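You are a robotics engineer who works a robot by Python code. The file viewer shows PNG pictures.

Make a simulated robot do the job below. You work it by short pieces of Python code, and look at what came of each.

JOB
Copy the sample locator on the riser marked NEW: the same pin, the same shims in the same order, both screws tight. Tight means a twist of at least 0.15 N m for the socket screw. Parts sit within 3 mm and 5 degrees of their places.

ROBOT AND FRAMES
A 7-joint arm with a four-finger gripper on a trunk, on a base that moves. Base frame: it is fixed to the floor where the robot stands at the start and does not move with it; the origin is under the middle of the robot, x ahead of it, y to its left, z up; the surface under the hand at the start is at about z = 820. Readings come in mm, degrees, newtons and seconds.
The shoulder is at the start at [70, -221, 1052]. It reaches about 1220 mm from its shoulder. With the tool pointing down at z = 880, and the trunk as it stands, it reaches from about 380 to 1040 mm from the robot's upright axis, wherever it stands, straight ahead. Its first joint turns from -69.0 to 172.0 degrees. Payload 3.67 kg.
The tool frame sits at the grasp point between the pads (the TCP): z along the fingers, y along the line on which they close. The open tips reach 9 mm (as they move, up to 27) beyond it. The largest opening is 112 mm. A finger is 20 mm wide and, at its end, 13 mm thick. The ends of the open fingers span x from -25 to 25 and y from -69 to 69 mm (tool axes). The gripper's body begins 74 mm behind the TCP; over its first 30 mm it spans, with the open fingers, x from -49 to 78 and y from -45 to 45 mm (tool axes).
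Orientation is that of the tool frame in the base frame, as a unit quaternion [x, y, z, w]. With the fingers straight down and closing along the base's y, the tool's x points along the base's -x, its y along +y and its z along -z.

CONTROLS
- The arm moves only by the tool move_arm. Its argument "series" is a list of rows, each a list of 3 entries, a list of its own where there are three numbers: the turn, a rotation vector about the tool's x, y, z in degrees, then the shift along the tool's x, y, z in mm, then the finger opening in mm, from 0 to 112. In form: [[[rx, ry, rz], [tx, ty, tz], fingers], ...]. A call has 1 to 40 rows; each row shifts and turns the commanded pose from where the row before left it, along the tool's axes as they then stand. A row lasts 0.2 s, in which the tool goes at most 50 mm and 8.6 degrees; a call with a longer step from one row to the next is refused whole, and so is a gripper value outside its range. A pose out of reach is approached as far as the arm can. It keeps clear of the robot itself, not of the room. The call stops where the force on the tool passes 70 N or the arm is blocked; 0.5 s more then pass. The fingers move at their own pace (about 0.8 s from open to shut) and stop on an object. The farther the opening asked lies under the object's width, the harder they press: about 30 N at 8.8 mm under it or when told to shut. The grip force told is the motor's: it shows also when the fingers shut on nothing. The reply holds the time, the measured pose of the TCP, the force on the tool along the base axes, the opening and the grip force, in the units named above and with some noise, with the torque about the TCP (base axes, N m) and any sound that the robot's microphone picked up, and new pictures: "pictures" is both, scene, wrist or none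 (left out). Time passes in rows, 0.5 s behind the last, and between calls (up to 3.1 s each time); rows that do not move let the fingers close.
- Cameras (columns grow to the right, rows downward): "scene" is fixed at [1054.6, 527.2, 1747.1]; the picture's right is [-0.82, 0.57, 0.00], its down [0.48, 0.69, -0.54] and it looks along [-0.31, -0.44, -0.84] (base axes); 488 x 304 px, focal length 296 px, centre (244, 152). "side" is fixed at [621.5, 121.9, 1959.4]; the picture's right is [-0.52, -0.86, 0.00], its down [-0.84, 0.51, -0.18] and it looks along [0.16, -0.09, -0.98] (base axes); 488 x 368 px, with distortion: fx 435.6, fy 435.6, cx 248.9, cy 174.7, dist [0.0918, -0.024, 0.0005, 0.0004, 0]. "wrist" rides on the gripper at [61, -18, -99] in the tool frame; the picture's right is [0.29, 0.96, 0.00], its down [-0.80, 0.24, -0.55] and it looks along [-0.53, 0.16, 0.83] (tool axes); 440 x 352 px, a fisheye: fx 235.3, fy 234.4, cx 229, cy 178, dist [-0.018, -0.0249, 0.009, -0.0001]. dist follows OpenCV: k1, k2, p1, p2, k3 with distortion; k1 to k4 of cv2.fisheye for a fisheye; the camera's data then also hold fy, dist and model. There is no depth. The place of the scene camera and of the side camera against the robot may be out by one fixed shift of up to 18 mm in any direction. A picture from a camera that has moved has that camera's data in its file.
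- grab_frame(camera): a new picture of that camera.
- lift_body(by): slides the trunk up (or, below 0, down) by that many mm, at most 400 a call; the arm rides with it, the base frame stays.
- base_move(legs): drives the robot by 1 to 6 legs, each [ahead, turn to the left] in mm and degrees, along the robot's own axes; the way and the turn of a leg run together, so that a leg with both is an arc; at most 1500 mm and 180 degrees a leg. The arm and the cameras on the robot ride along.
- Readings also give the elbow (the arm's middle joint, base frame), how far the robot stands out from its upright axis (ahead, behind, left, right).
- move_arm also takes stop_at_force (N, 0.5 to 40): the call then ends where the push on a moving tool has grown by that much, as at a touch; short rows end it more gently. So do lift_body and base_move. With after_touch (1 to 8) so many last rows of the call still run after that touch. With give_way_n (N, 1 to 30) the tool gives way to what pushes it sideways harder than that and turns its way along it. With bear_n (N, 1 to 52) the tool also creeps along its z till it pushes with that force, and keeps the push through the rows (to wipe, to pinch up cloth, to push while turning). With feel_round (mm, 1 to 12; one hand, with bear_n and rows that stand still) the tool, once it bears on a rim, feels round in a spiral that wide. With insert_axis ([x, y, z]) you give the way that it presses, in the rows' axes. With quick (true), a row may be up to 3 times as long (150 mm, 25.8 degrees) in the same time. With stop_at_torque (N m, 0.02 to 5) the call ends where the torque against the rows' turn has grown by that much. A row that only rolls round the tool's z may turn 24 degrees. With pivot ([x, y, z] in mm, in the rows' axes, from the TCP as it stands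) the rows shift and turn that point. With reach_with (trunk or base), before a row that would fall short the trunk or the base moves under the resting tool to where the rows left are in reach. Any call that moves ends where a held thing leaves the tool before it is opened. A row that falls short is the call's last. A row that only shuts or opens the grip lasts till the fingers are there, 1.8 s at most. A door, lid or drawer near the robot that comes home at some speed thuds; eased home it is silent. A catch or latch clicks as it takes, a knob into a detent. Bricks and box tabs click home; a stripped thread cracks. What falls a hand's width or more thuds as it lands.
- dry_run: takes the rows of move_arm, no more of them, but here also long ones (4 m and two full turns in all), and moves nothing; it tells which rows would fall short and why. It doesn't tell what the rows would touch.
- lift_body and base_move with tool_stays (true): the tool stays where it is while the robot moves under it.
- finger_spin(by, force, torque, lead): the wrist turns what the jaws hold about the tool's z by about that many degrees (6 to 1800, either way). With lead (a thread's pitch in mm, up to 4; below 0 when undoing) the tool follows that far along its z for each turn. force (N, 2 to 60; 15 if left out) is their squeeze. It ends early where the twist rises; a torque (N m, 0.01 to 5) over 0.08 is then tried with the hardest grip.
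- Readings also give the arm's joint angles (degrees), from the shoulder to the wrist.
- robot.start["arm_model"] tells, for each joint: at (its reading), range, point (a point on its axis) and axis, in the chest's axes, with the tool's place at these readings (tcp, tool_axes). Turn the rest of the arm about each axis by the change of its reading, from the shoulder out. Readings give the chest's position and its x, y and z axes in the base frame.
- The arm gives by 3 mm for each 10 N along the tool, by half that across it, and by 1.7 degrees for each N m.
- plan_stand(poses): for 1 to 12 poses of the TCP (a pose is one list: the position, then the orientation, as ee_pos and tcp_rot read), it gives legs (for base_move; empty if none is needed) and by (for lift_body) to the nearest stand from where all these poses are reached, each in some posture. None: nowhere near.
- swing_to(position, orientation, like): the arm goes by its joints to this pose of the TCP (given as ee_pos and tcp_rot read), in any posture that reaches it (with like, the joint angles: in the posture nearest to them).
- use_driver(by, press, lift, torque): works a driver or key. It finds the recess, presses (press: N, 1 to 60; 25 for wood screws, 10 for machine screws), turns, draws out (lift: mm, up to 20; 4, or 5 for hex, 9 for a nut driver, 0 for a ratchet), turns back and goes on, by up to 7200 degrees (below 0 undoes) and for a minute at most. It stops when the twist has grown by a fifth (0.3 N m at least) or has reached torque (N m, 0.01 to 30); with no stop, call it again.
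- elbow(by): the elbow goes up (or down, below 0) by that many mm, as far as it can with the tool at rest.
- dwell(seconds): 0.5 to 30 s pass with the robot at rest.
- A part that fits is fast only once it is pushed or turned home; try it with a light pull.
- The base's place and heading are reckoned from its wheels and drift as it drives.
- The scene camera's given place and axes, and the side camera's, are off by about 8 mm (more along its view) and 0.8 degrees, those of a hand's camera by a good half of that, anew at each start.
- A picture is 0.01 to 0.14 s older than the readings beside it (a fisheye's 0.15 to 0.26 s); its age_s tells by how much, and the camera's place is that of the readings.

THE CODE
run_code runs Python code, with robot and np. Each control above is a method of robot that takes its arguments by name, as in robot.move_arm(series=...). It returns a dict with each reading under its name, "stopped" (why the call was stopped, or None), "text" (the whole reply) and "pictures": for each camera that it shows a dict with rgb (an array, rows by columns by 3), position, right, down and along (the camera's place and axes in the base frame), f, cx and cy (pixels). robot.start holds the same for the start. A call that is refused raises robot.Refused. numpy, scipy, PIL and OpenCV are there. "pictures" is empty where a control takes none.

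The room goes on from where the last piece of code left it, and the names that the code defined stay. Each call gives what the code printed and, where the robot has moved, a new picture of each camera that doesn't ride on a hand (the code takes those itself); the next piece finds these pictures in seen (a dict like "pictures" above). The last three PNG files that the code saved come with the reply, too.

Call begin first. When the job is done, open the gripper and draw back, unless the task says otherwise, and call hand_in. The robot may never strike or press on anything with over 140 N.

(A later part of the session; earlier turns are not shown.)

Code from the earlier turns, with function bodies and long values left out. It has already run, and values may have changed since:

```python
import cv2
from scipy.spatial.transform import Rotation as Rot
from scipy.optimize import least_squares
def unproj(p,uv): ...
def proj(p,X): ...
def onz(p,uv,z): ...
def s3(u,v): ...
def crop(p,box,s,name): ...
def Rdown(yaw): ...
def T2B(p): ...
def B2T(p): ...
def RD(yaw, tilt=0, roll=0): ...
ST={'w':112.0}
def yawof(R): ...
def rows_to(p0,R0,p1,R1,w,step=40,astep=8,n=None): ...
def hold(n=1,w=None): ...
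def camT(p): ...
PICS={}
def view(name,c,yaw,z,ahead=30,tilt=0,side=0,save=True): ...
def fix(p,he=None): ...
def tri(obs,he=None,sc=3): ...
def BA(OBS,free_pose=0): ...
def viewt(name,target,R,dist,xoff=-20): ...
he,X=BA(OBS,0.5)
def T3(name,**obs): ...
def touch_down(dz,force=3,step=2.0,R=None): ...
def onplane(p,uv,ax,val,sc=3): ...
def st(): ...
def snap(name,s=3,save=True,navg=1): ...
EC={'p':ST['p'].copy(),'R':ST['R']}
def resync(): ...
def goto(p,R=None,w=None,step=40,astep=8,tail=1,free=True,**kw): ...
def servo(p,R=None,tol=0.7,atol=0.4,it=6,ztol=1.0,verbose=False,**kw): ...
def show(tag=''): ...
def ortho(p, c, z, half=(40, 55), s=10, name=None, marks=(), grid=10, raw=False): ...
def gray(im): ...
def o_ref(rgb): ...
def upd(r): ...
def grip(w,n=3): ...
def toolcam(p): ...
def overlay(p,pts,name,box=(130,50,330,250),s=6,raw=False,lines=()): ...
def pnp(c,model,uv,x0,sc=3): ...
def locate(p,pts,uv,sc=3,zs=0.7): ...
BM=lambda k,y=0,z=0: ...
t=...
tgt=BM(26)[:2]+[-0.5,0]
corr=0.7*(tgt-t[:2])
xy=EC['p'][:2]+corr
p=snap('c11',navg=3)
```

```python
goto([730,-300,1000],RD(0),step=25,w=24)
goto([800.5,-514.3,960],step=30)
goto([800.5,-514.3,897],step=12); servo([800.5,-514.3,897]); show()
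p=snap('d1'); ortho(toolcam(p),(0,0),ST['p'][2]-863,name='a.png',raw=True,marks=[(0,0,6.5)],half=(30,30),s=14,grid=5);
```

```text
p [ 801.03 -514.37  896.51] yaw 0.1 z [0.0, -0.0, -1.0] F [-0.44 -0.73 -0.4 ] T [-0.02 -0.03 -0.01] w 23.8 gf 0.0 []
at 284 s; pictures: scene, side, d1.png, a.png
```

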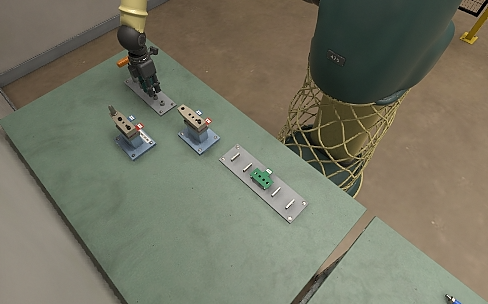

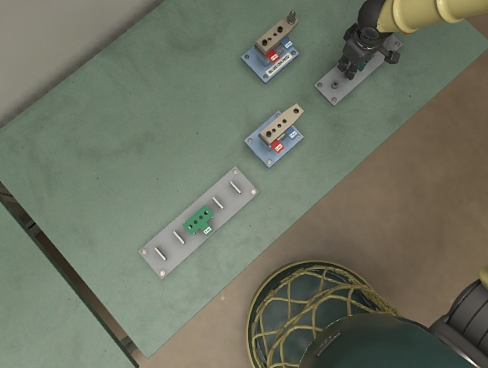

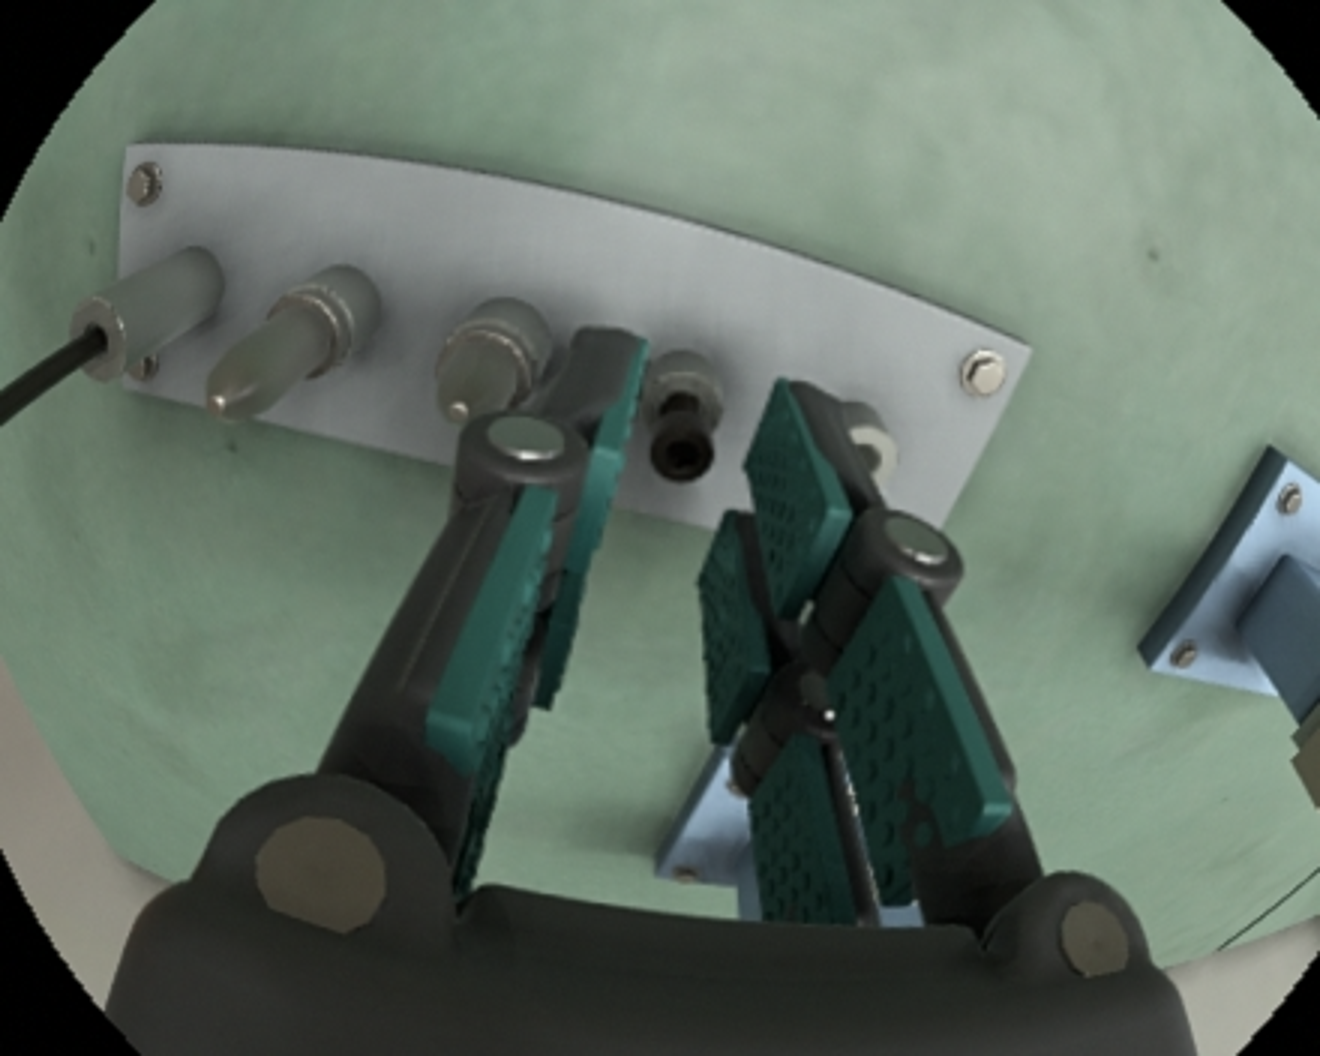

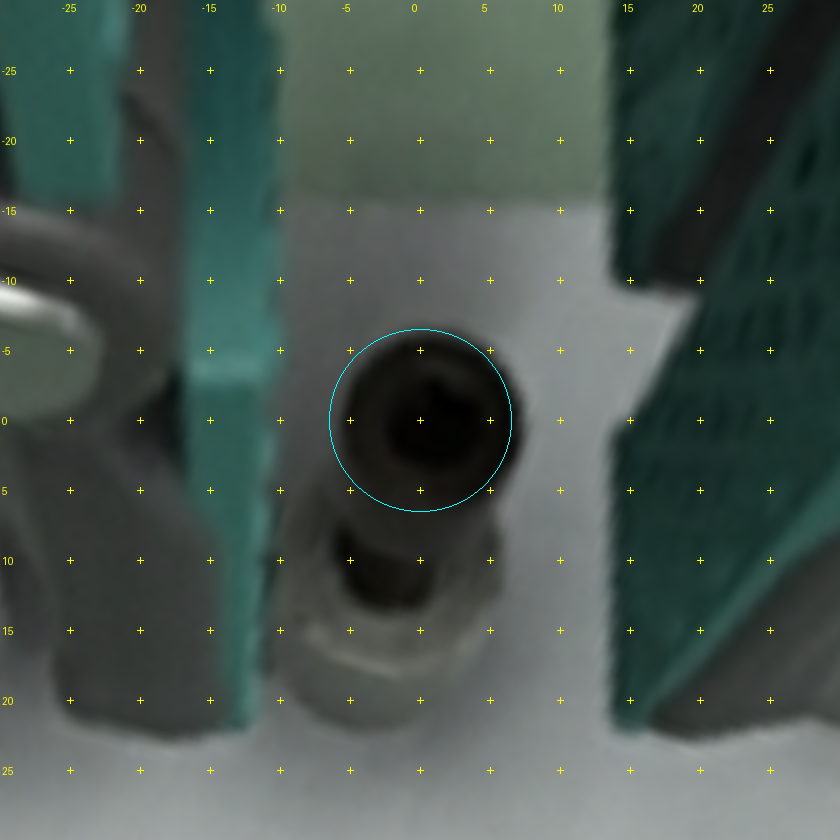

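```python
goto([800.4,-513.5,880.7],step=3,stop_at_force=3,tail=2); show()
grip(14); grip(9); show(); grip(4); show()
if 6<ST['r']['width']<9:
    goto([800.4,-513.6,915],step=3,stop_at_force=5,tail=2); show()
p=snap('d2')
r=robot.grab_frame(camera='scene'); crop(r['pictures']['scene'],(110,50,190,130),12,'a.png')
```

```text
p [ 800.89 -513.22  880.3 ] yaw -0.3 z [0.0, 0.001, -1.0] F [-0.03  0.41 -0.6 ] T [-0.01 -0.01  0.03] w 23.5 gf 0.1 ['mean force: [0.43, 0.02, -0.38]']
 p [ 801.32 -512.96  881.85] yaw -0.2 z [0.001, 0.002, -1.0] F [-0.03 -0.71 -0.3 ] T [-0.03  0.03 -0.03] w 10.0 gf 0.1 ['mean force: [-0.04, 0.06, -0.13]']
 p [ 801.   -513.45  881.68] yaw -0.3 z [0.0, 0.004, -1.0] F [ 0.39 -0.07 -0.7 ] T [ 0.    0.02 -0.02] w 7.5 gf 10.5 ['mean force: [-0.16, 0.07, 0.13]']
 p [ 801.11 -513.99  914.39] yaw -0.3 z [-0.0, 0.003, -1.0] F [ 0.81  1.07 -0.3 ] T [0.01 0.01 0.01] w 7.5 gf 11.1 ['mean force: [-0.22, 0.27, -0.19]']
at 292 s; pictures: scene, side, d2.png, a.png
```

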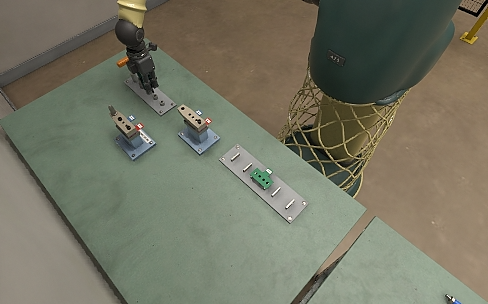

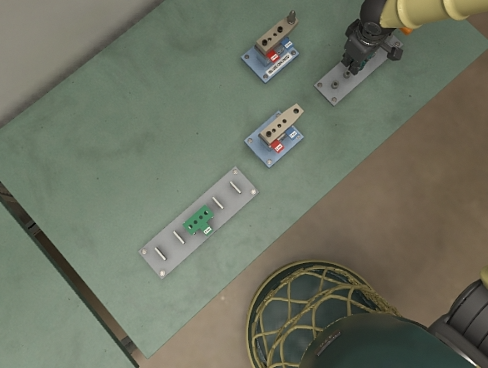

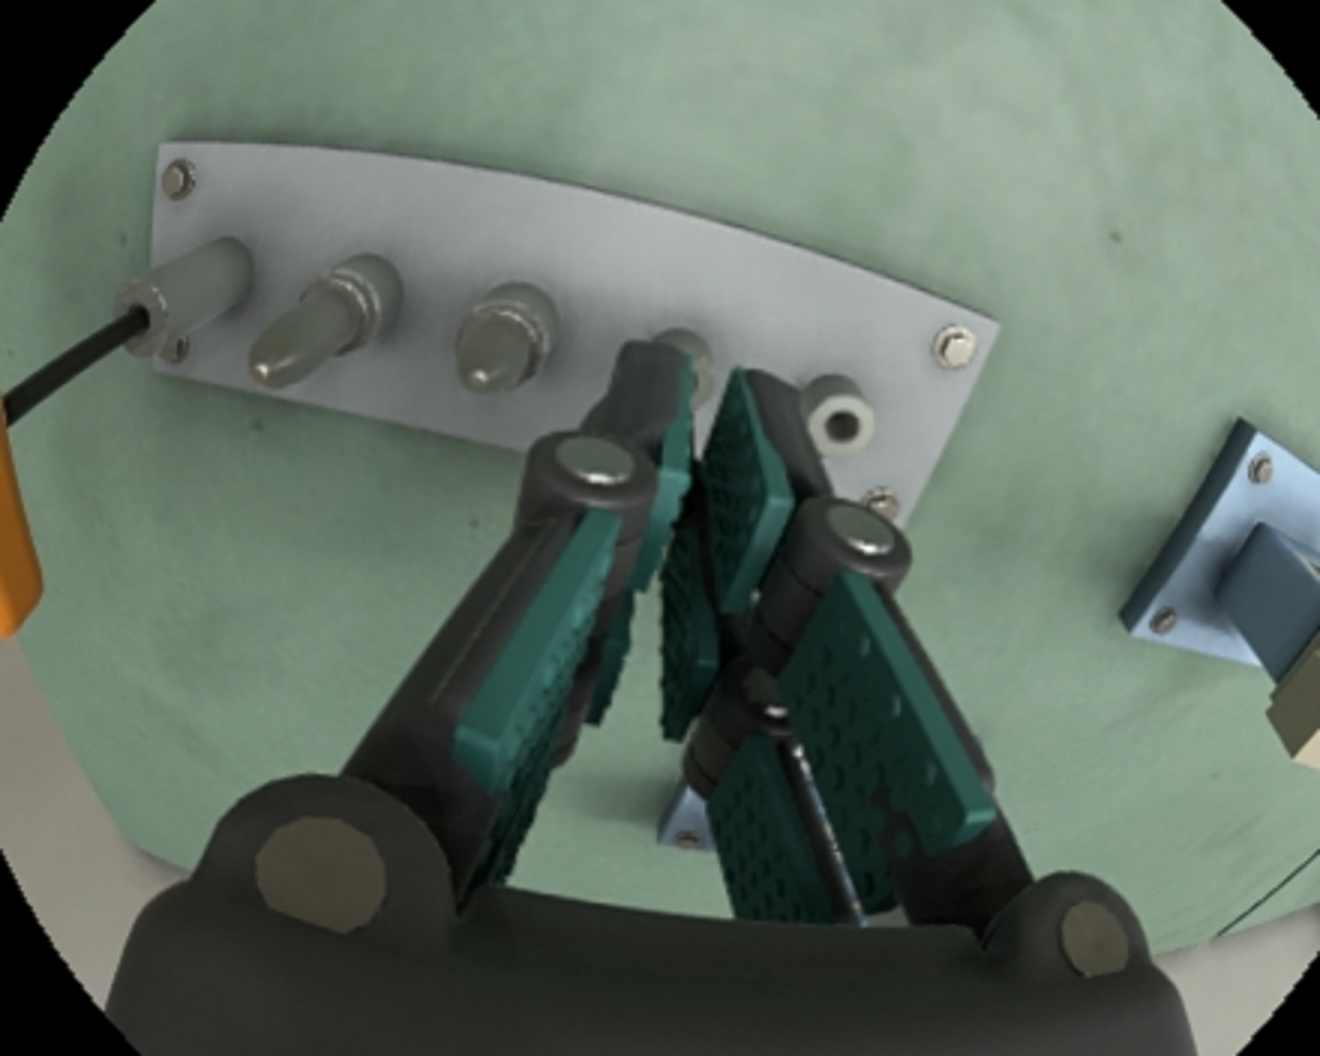

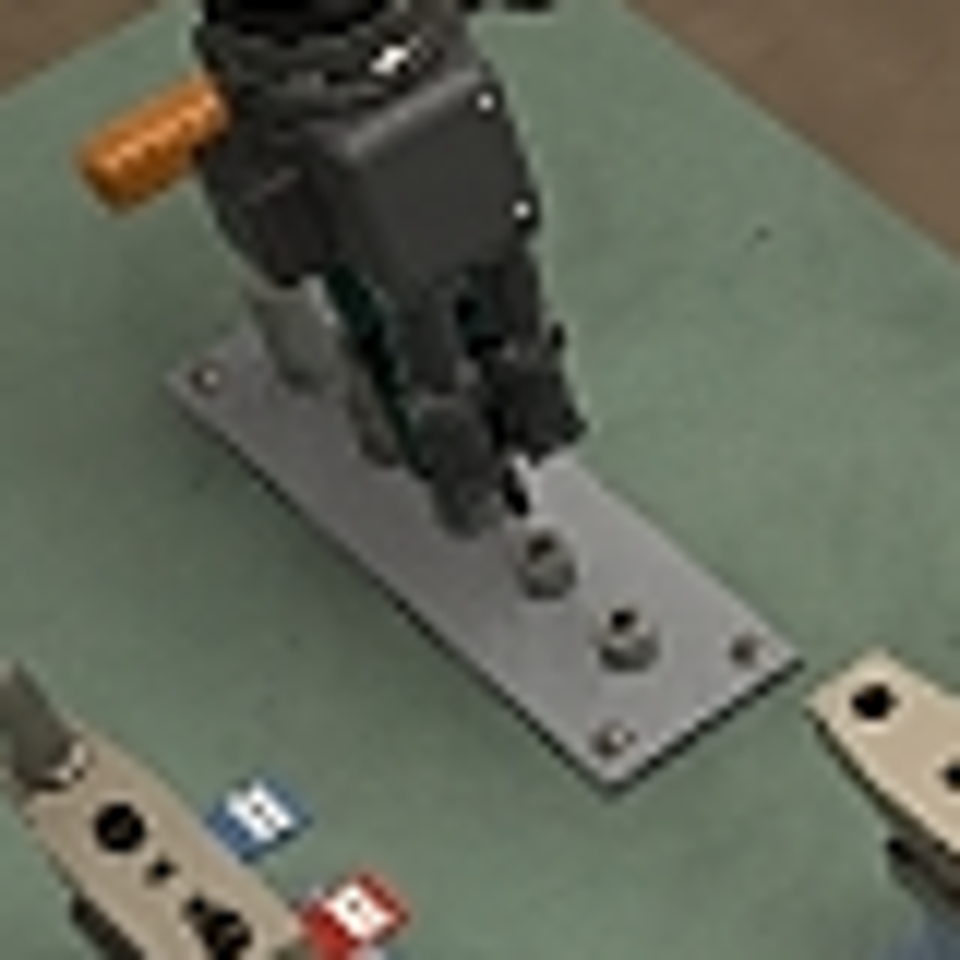

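```python
goto([800.4,-513.6,1012],step=15)
goto([797.8,-272.7,1012],RD(0.6),step=20)
goto([797.8,-272.7,997],step=4,stop_at_force=3); servo([797.8,-272.7,997]); show()
p=snap('d3',navg=3)
BM=lambda k,y=0,z=0: np.array([797.98,-247.0,933.6])+Rot.from_euler('z',0.6,degrees=True).apply([y,k,z])
overlay(p,[BM(k) for k in (26,9,-9,-26,-64)]+[BM(38,-18),BM(38,18),BM(-78,-13),BM(-78,13)]+[X[k] for k in 'abcd'],'a.png',box=(120,30,360,230),s=5)
```

```text
p [ 798.03 -272.47  997.34] yaw 0.5 z [0.0, -0.002, -1.0] F [ 0.23  0.16 -0.7 ] T [ 0.01 -0.01  0.03] w 7.5 gf 10.1 ['mean force: [-0.01, 0.0, -0.54]']
at 300 s; pictures: scene, side, d3.png, a.png
```

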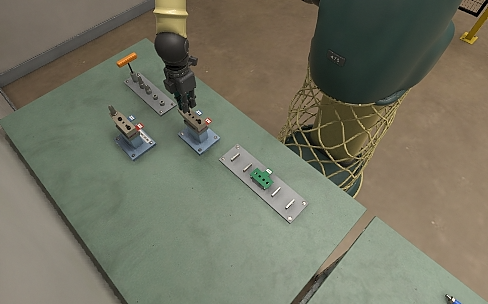

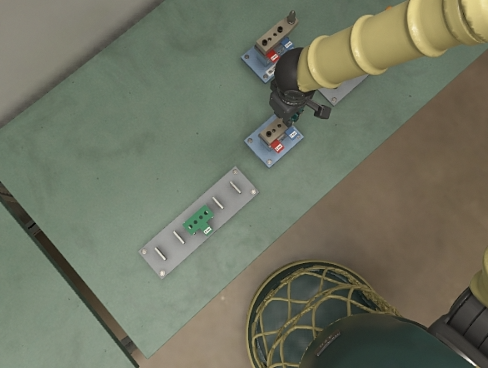

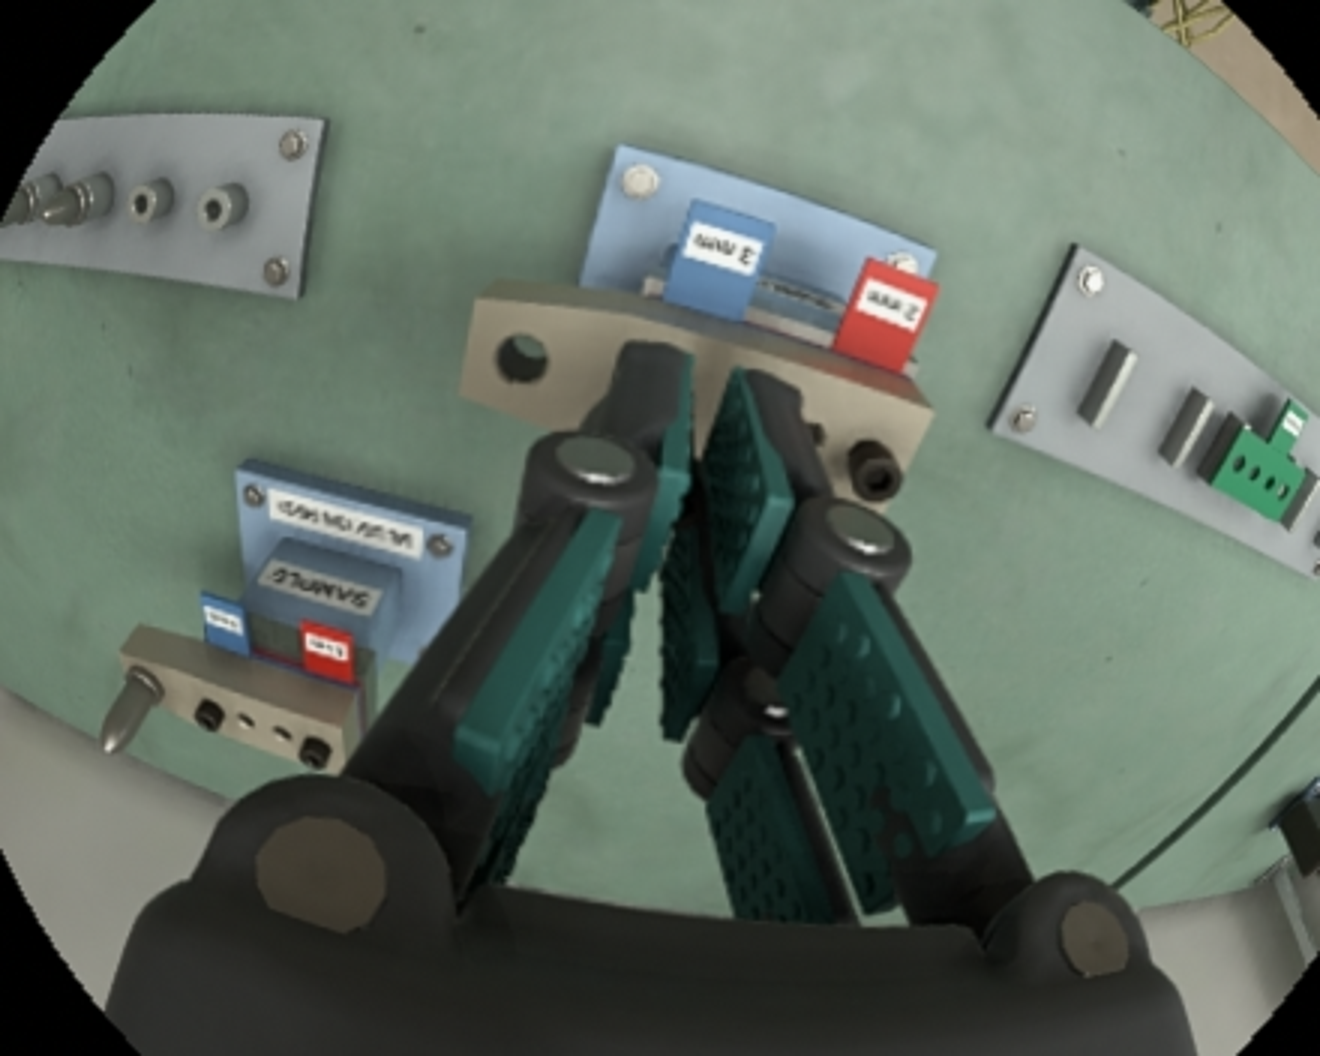

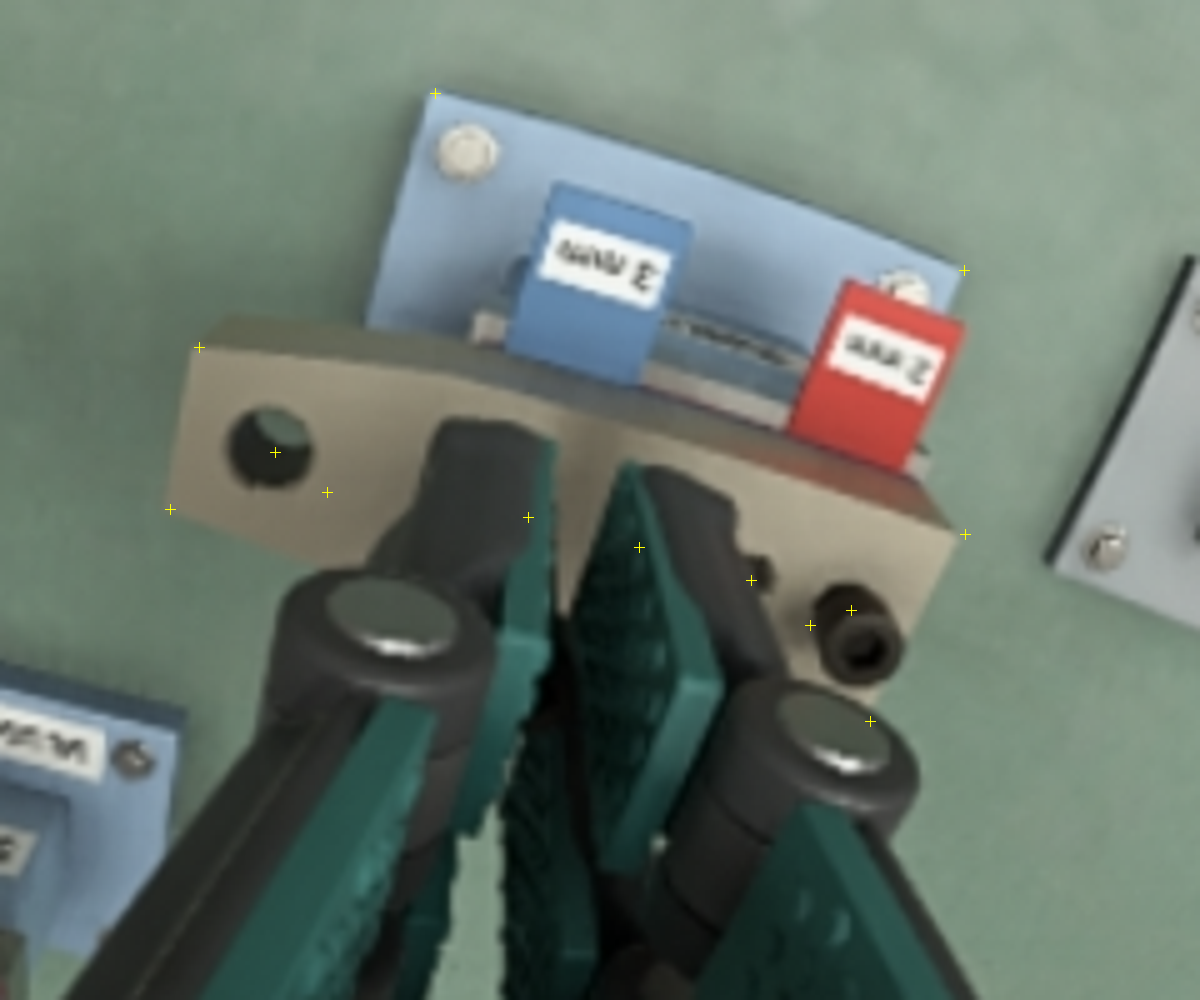

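```python
t=locate(p,[BM(-64),BM(38,-18),BM(-78,-13),BM(-78,13),X['a'],X['b']],[(522,358),(934,409),(476,298),(460,395),(618,145),(937,251)])
print(EC['p'],BM(-26))
tgt=BM(-26)[:2]+[-0.4,0.2]
corr=0.7*(tgt-t[:2]); print(corr)
xy=EC['p'][:2]+corr
goto([xy[0],xy[1],980],step=1.2,stop_at_force=2.0,free=False); show()
if not ST['r']['stopped']:
    goto([xy[0],xy[1],960],step=1.2,stop_at_force=2.5,free=False); show()
p=snap('d4')
```

```text
true tcp [ 797.3  -272.12  997.88] d [-0.16  0.83  0.6  -0.   -0.01 -0.01] res [-0.1  0.6  0.3 -0.1  0.1 -0.2 -0.3 -0.2  0.3 -0.  -0.3  0. ]
[ 797.87 -272.63  997.1 ] [ 798.25 -273.    933.6 ]
[ 0.39 -0.47]
 p [ 798.64 -271.99  980.26] yaw 0.5 z [0.001, -0.001, -1.0] F [ 0.43 -0.99  0.  ] T [-0.03  0.03  0.  ] w 7.5 gf 10.4 []
STOPPED stopped in row 17: the force on the tool changed by as much as was asked; the commanded pose now lies on the row's line, as far along as the tool got []
 p [ 798.39 -272.02  961.94] yaw 0.6 z [-0.001, -0.002, -1.0] F [-0.91  0.58  1.3 ] T [-0.01  0.07  0.01] w 7.5 gf 10.6 ["stopped in row 17: the force on the tool changed by as much as was asked; the commanded pose now lies on the row's line, as far along as the tool got"]
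at 307 s; pictures: scene, side, d4.png
```

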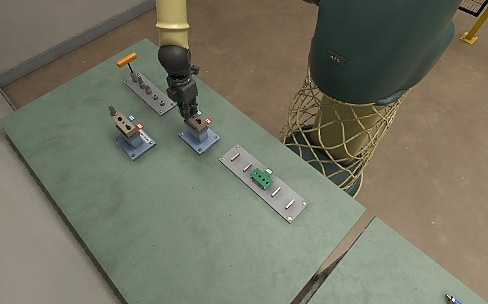

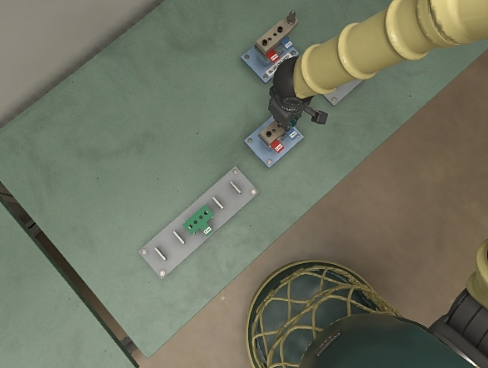

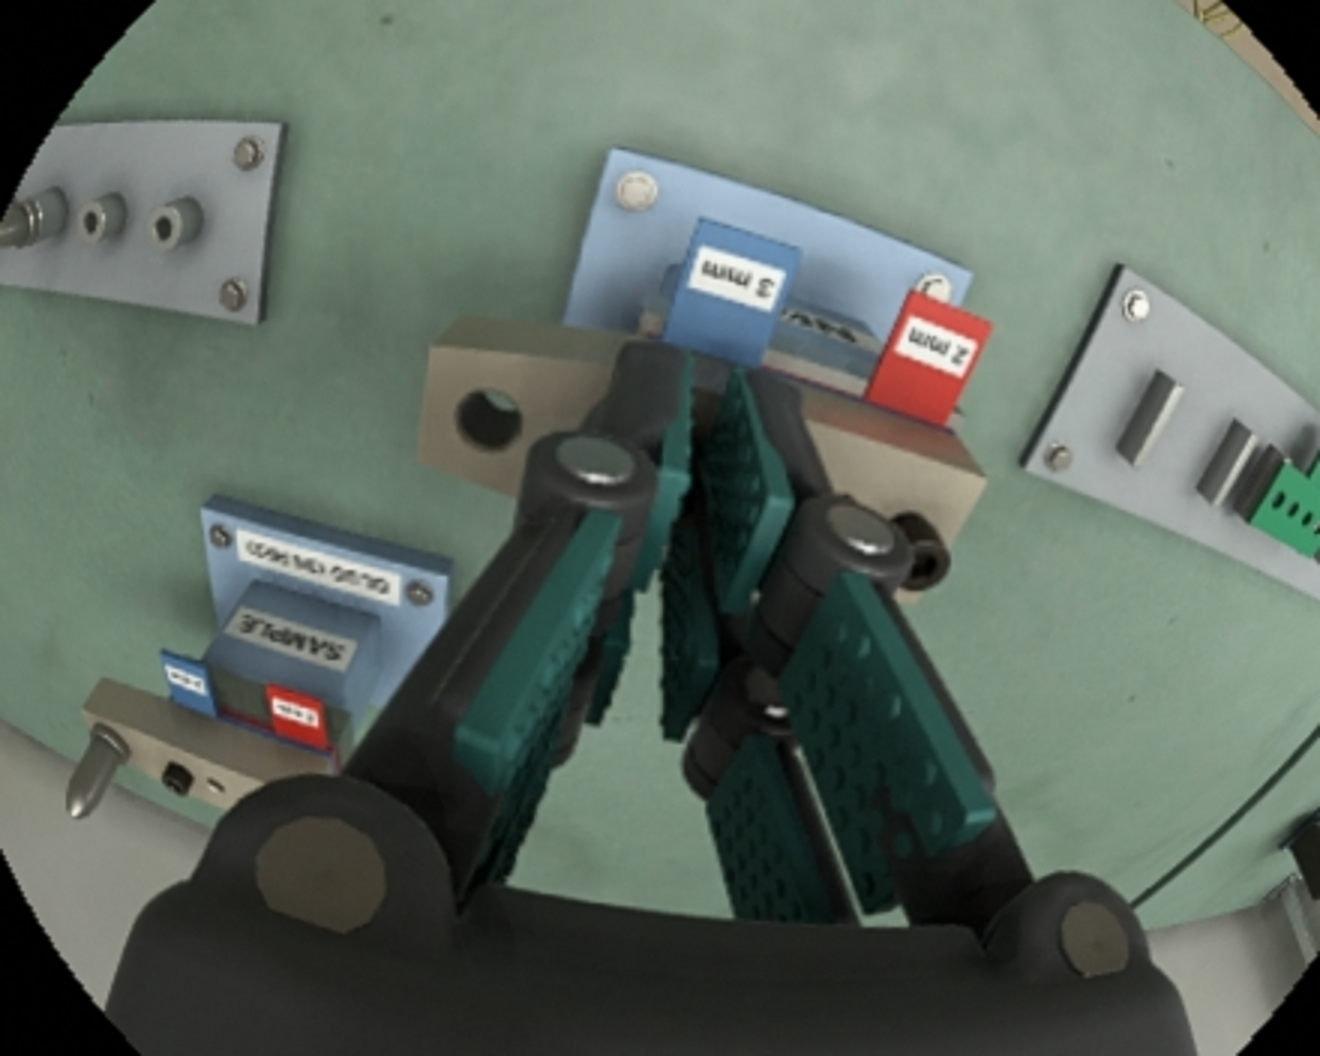

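```python
grip(17); show()
goto(ST['p']+[0,0,25],step=6); goto([730,-255,968],w=90,step=15,tail=3); p=snap('d5',navg=3)
goto([730,-400,1040],step=30)
goto([715,-655,1020],RD(0),step=30,tail=3); show(); snap('e1')
goto([790,-655,1035],RD(0),step=20,tail=3); show(); snap('e2'); print(ST['r']['joint angles'])
```

```text
p [ 798.98 -272.51  961.75] yaw 0.6 z [-0.0, -0.001, -1.0] F [-0.81  0.56 -0.2 ] T [ 0.02 -0.01  0.  ] w 16.8 gf 0.1 ['mean force: [-0.41, 0.44, 0.05]']
 p [ 714.36 -655.83 1018.58] yaw 0.1 z [-0.001, 0.005, -1.0] F [ 0.8  -0.05 -0.6 ] T [ 0.04 -0.03 -0.01] w 90.0 gf 0.0 ['mean force: [0.46, -0.19, -0.18]']
 p [ 790.26 -655.45 1034.34] yaw 0.1 z [0.001, 0.001, -1.0] F [ 0.26  0.87 -0.1 ] T [-0.02  0.03  0.01] w 90.2 gf 0.0 ['mean force: [0.06, -0.11, -0.09]']
[157.6, 35.3, -25.5, 104.1, -28.2, -42.2, -17.5]
at 318 s; pictures: scene, side, d5.png, e1.png, e2.png
```

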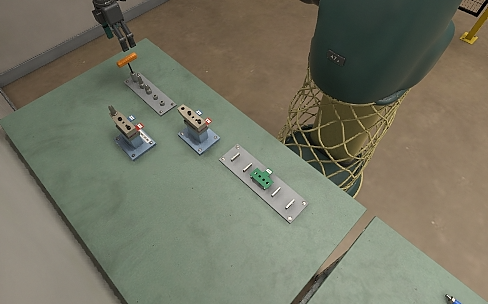

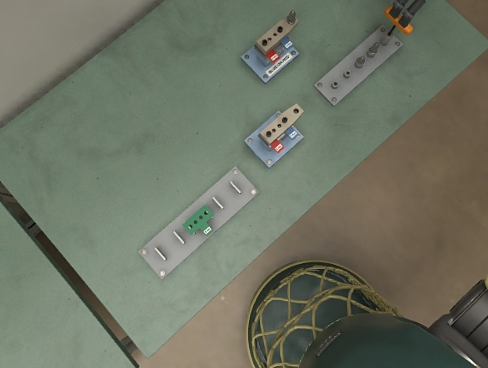

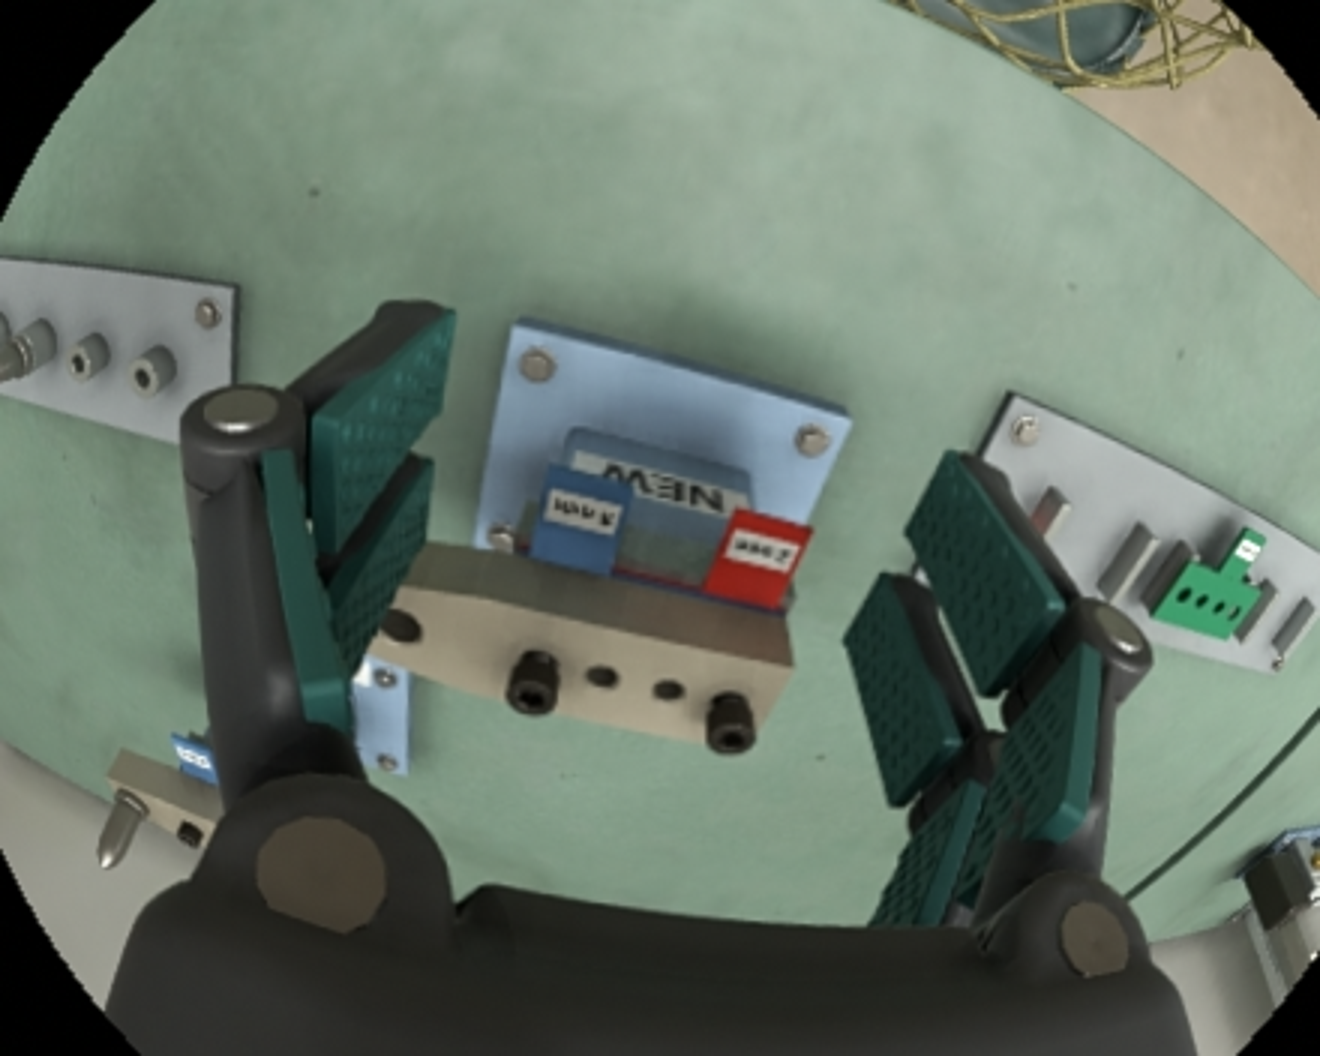

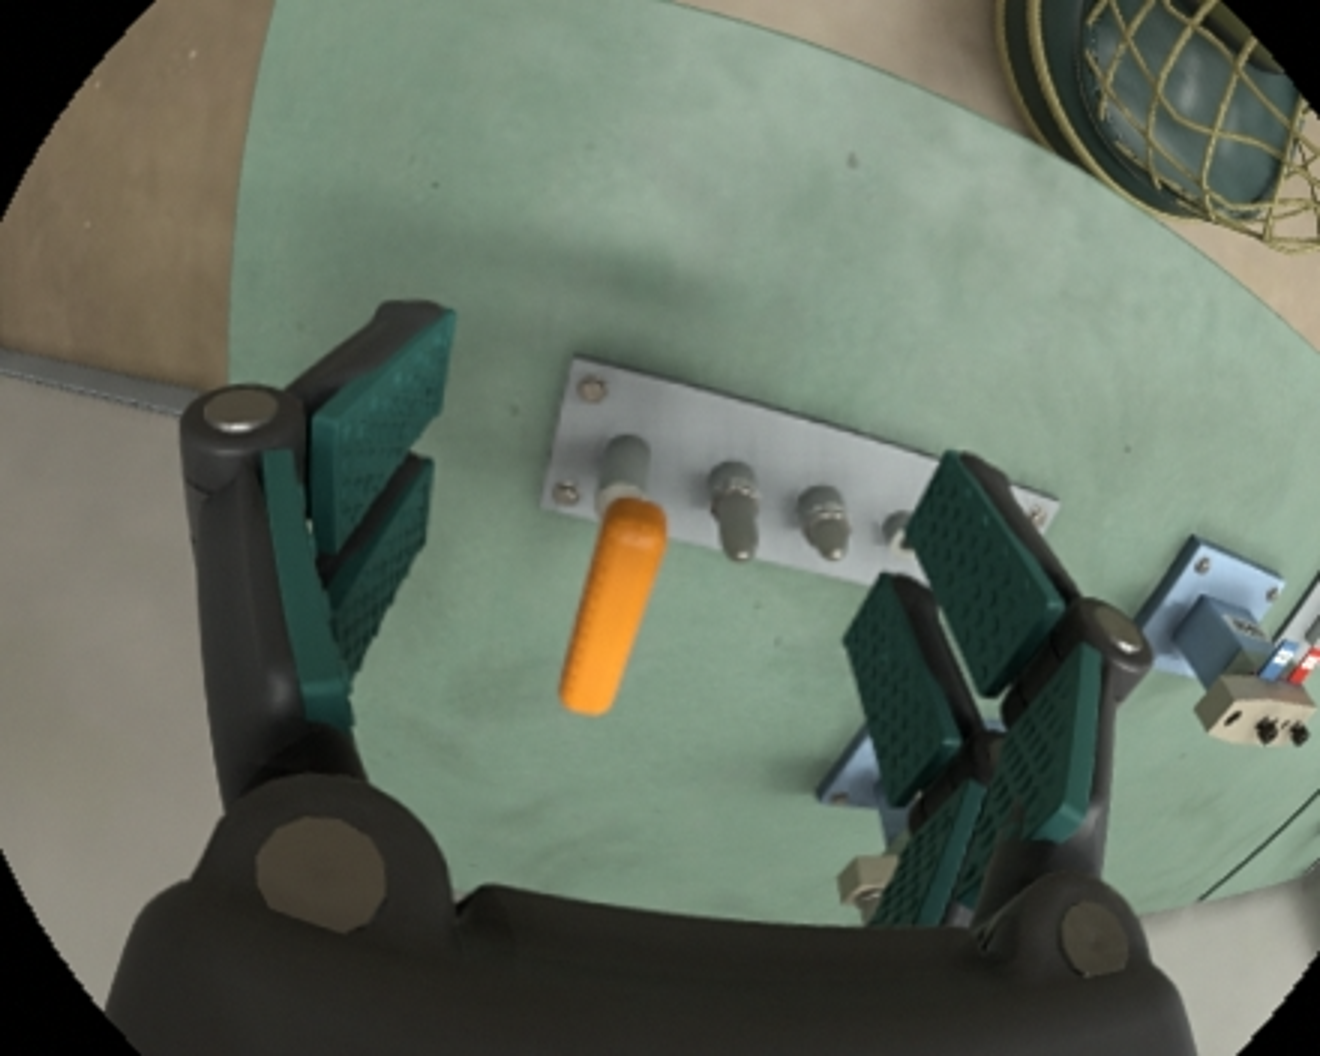

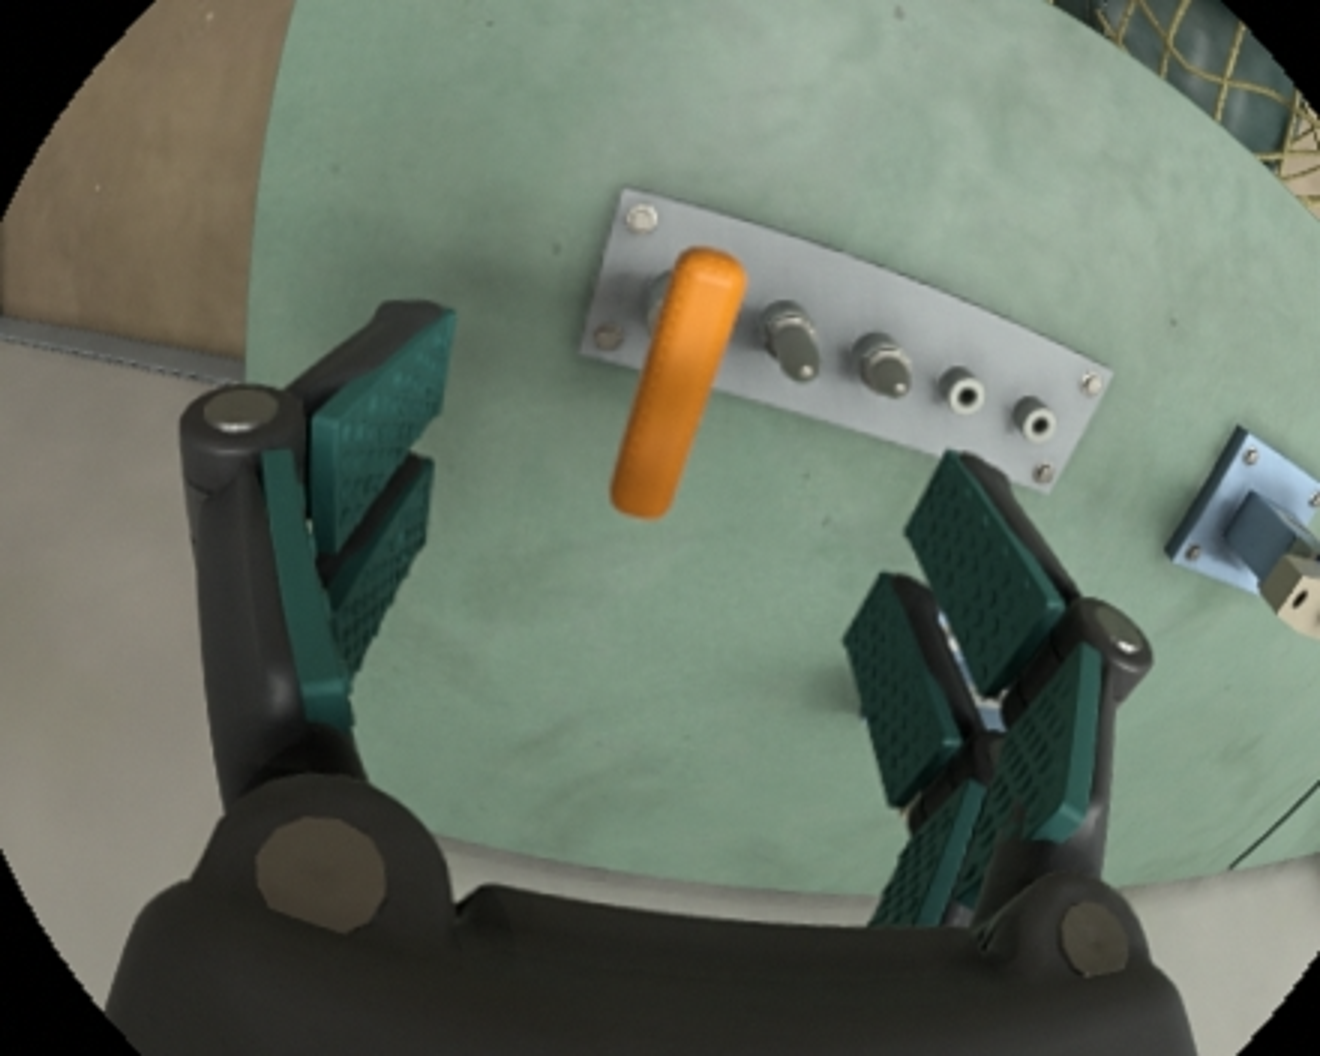

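```python
T3('near end',e1=(635,522),e2=(711,272)); T3('far end',e1=(586,697),e2=(641,497))
goto([802,-570,1035],RD(-90),step=20)
goto([802,-570,975],step=15,tail=3); show(); snap('e3')
goto([802,-620,1000],step=15,tail=3); show(); snap('e4')
```

```text
near end [ 767.04 -653.47  932.21] [0.2 0.3]
far end [ 838.59 -653.33  942.03] [0.1 0.1]
 p [ 802.75 -570.1   973.91] yaw -89.7 z [0.002, -0.0, -1.0] F [-0.27 -0.36 -0.7 ] T [-0.   -0.02  0.02] w 90.0 gf 0.0 ['mean force: [0.2, -0.26, 0.04]']
 p [ 799.91 -619.59 1000.88] yaw -90.2 z [0.001, -0.001, -1.0] F [0.12 0.08 0.1 ] T [0.02 0.01 0.02] w 90.5 gf 0.1 ['mean force: [0.37, -0.16, -0.1]']
at 324 s; pictures: scene, side, e3.png, e4.png
```

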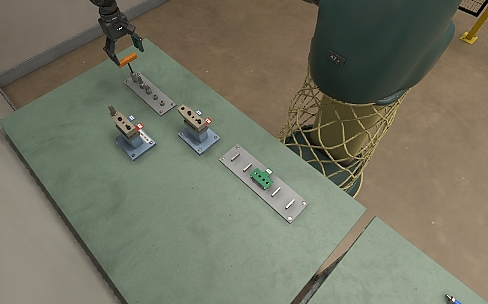

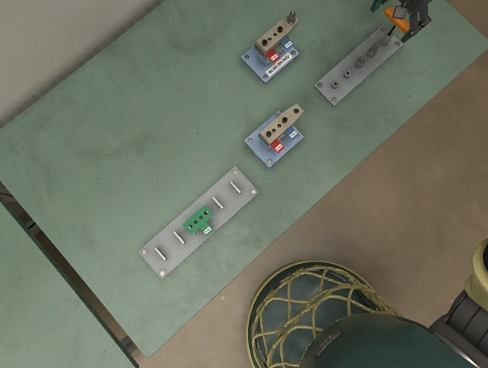

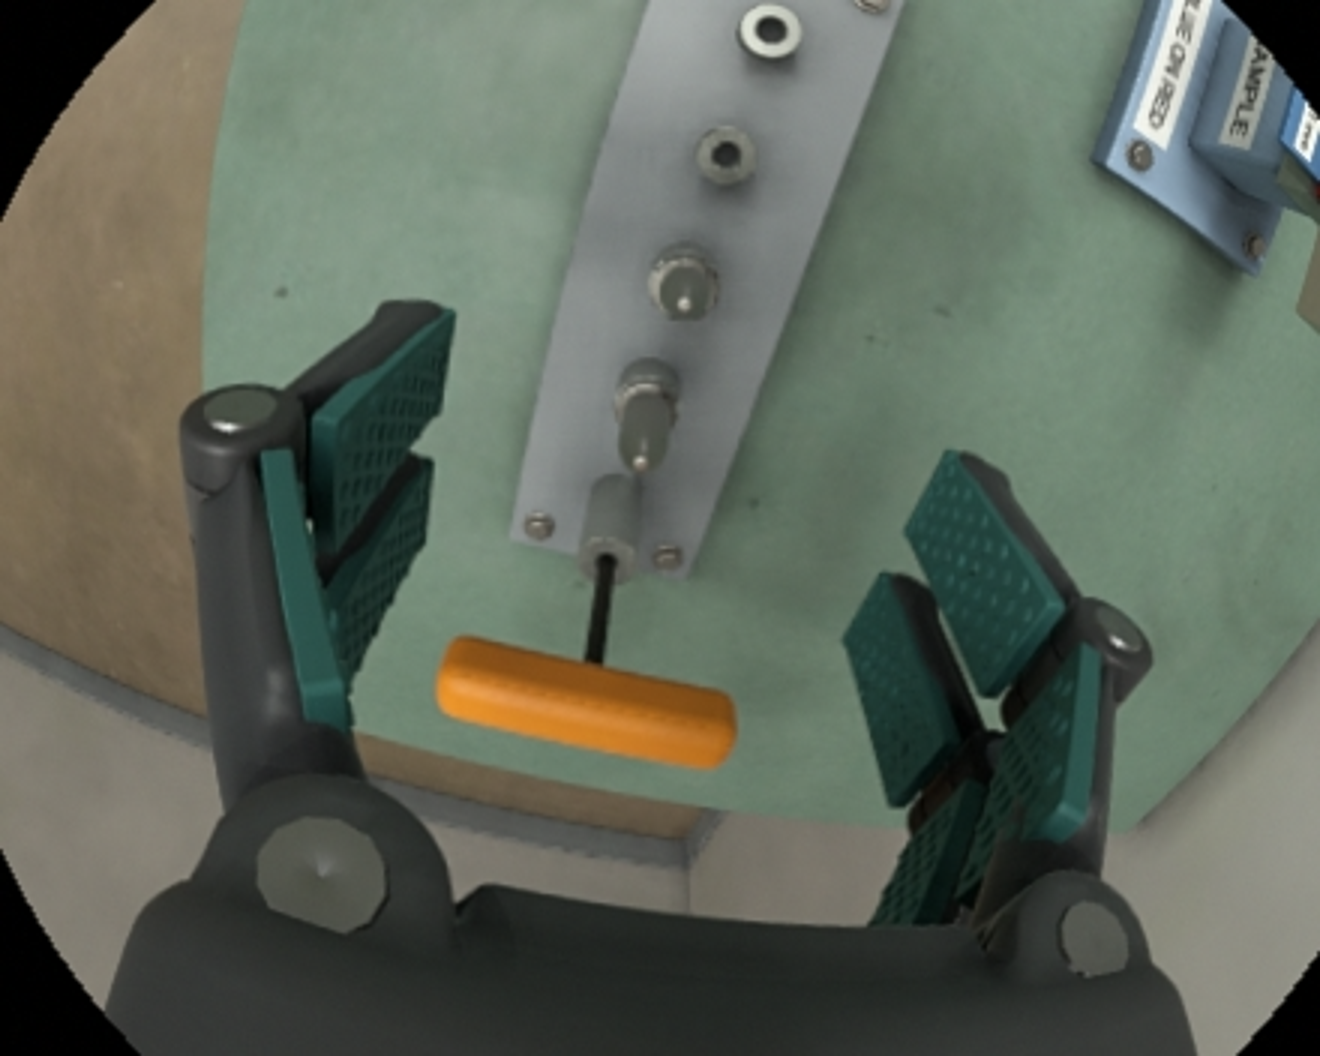

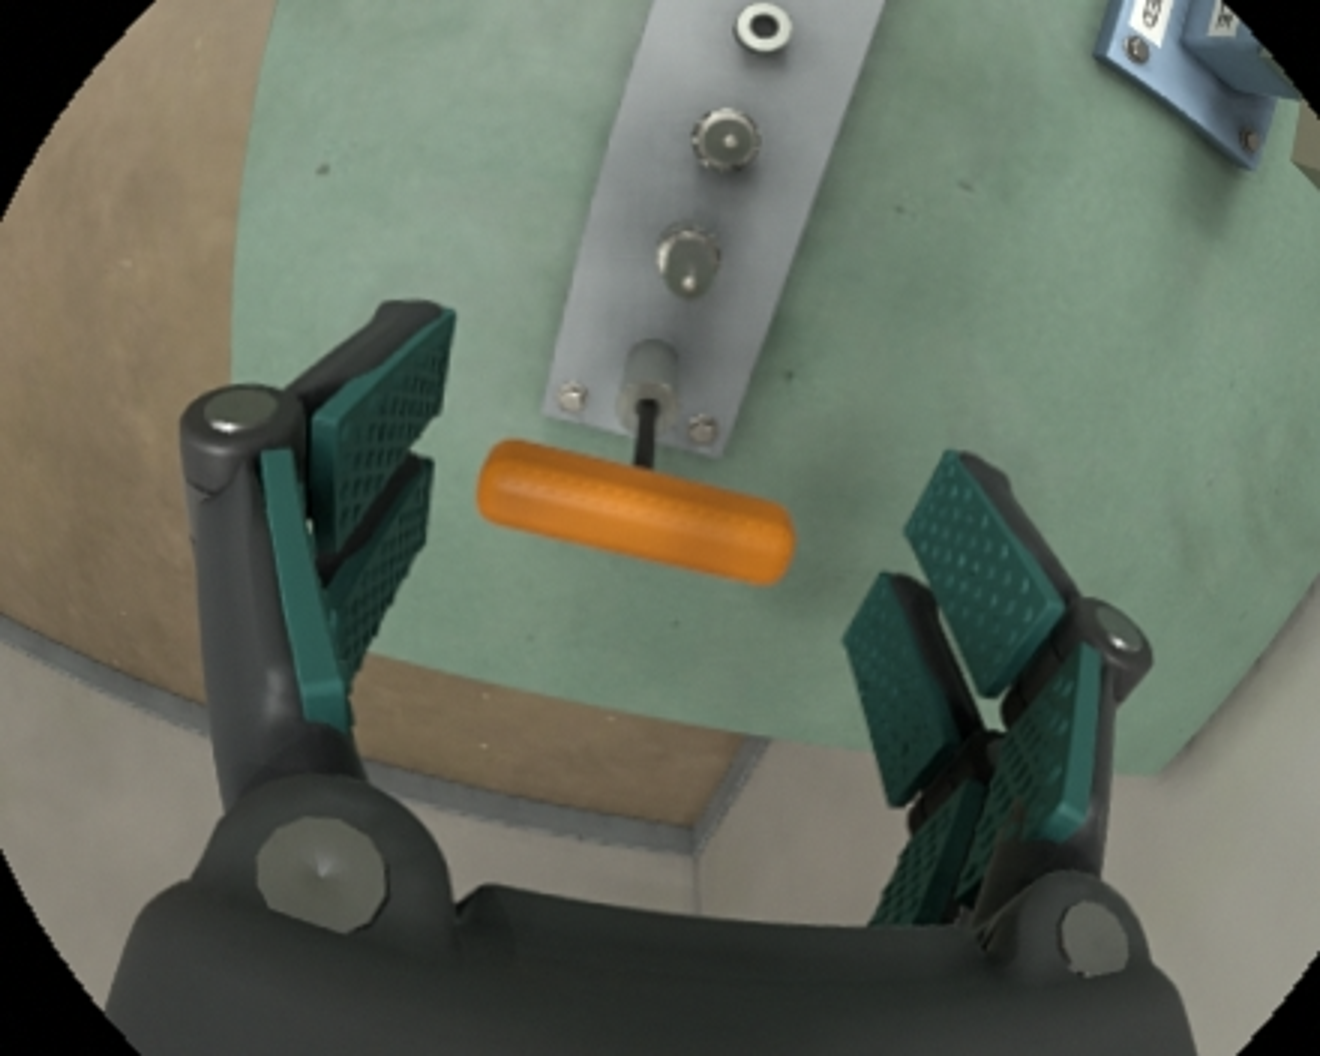

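```python
from skimage import measure if False else None
```

```text
Traceback (most recent call last):
  File "code52", line 2
    from skimage import measure if False else None
                                ^^
SyntaxError: invalid syntax
at 324 s; pictures: none, as the robot has not moved
```

```python
def ocont(p,s=4):
    im=cv2.resize(p['rgb'],None,fx=s,fy=s,interpolation=cv2.INTER_CUBIC).astype(float)
    m=((im[:,:,0]-im[:,:,1]>20)&(im[:,:,0]-im[:,:,2]>62)&(im[:,:,1]>im[:,:,2]+18)).astype(np.uint8)
    m=cv2.morphologyEx(m,cv2.MORPH_OPEN,np.ones((5,5)))
    cs,_=cv2.findContours(m,cv2.RETR_EXTERNAL,cv2.CHAIN_APPROX_NONE); c=max(cs,key=cv2.contourArea)[:,0,:].astype(float)
    return ((c+.5)/s-.5)[::12]
rays=[]
for n in ('e1','e2','e3','e4'):
    q=fix(PICS[n]); c=ocont(PICS[n]); print(n,len(c),c.mean(0)*3); rays.append((q['position'],unproj(q,c)))
def sdf(P,h,r):
    q=np.abs(P)-(h-r); return np.linalg.norm(np.maximum(q,0),axis=-1)+np.minimum(q.max(-1),0)-r
def res(x):
    R=Rot.from_rotvec([0,x[7],x[8]],degrees=True).inv().as_matrix(); out=[]
    for o,d in rays:
        t0=((x[:3]-o)*d).sum(1); P=o+d[:,None,:]*(t0[:,None]+np.linspace(-45,45,181))[:,:,None]
        out.append(sdf((P-x[:3])@R.T,x[3:6],x[6]).min(1))
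    return np.concatenate(out)
s=least_squares(res,[803,-654,935,41,10,10,6,0,0],loss='soft_l1',f_scale=0.5); print(s.x,np.std(s.fun)); KEY=s.x
ks=T3('sleeve',e3=(606,560),e4=(647,406),c1=(73,500),c2=(89,312),d1=(97,340),d2=(141,319))
lt=T3('long tip',e3=(640,463),e4=(689,285),e1=(741,555),e2=(806,373),d1=(218,404),d2=(261,371))
st_=T3('short tip',e3=(684,304),e4=(729,141),e1=(836,553),e2=(901,389),d1=(458,409),d2=(479,377))
```

```text
e1 55 [611.35 605.35]
e2 68 [676.05 380.18]
e3 77 [582.82 703.51]
e4 81 [633.34 511.38]
[ 801.64 -653.55  938.01   41.71    9.43   10.42    5.75    0.18    0.27] 0.7858666803589726
sleeve [ 800.5  -652.73  871.65] [1.7 1.6 1.  2.  1.2 0.3]
long tip [ 800.75 -603.76  886.33] [1.4 1.8 0.3 1.6 0.9 0.6]
short tip [ 800.1  -558.37  868.46] [1.5 1.9 0.3 1.4 1.2 0.5]
at 324 s; pictures: none, as the robot has not moved
```

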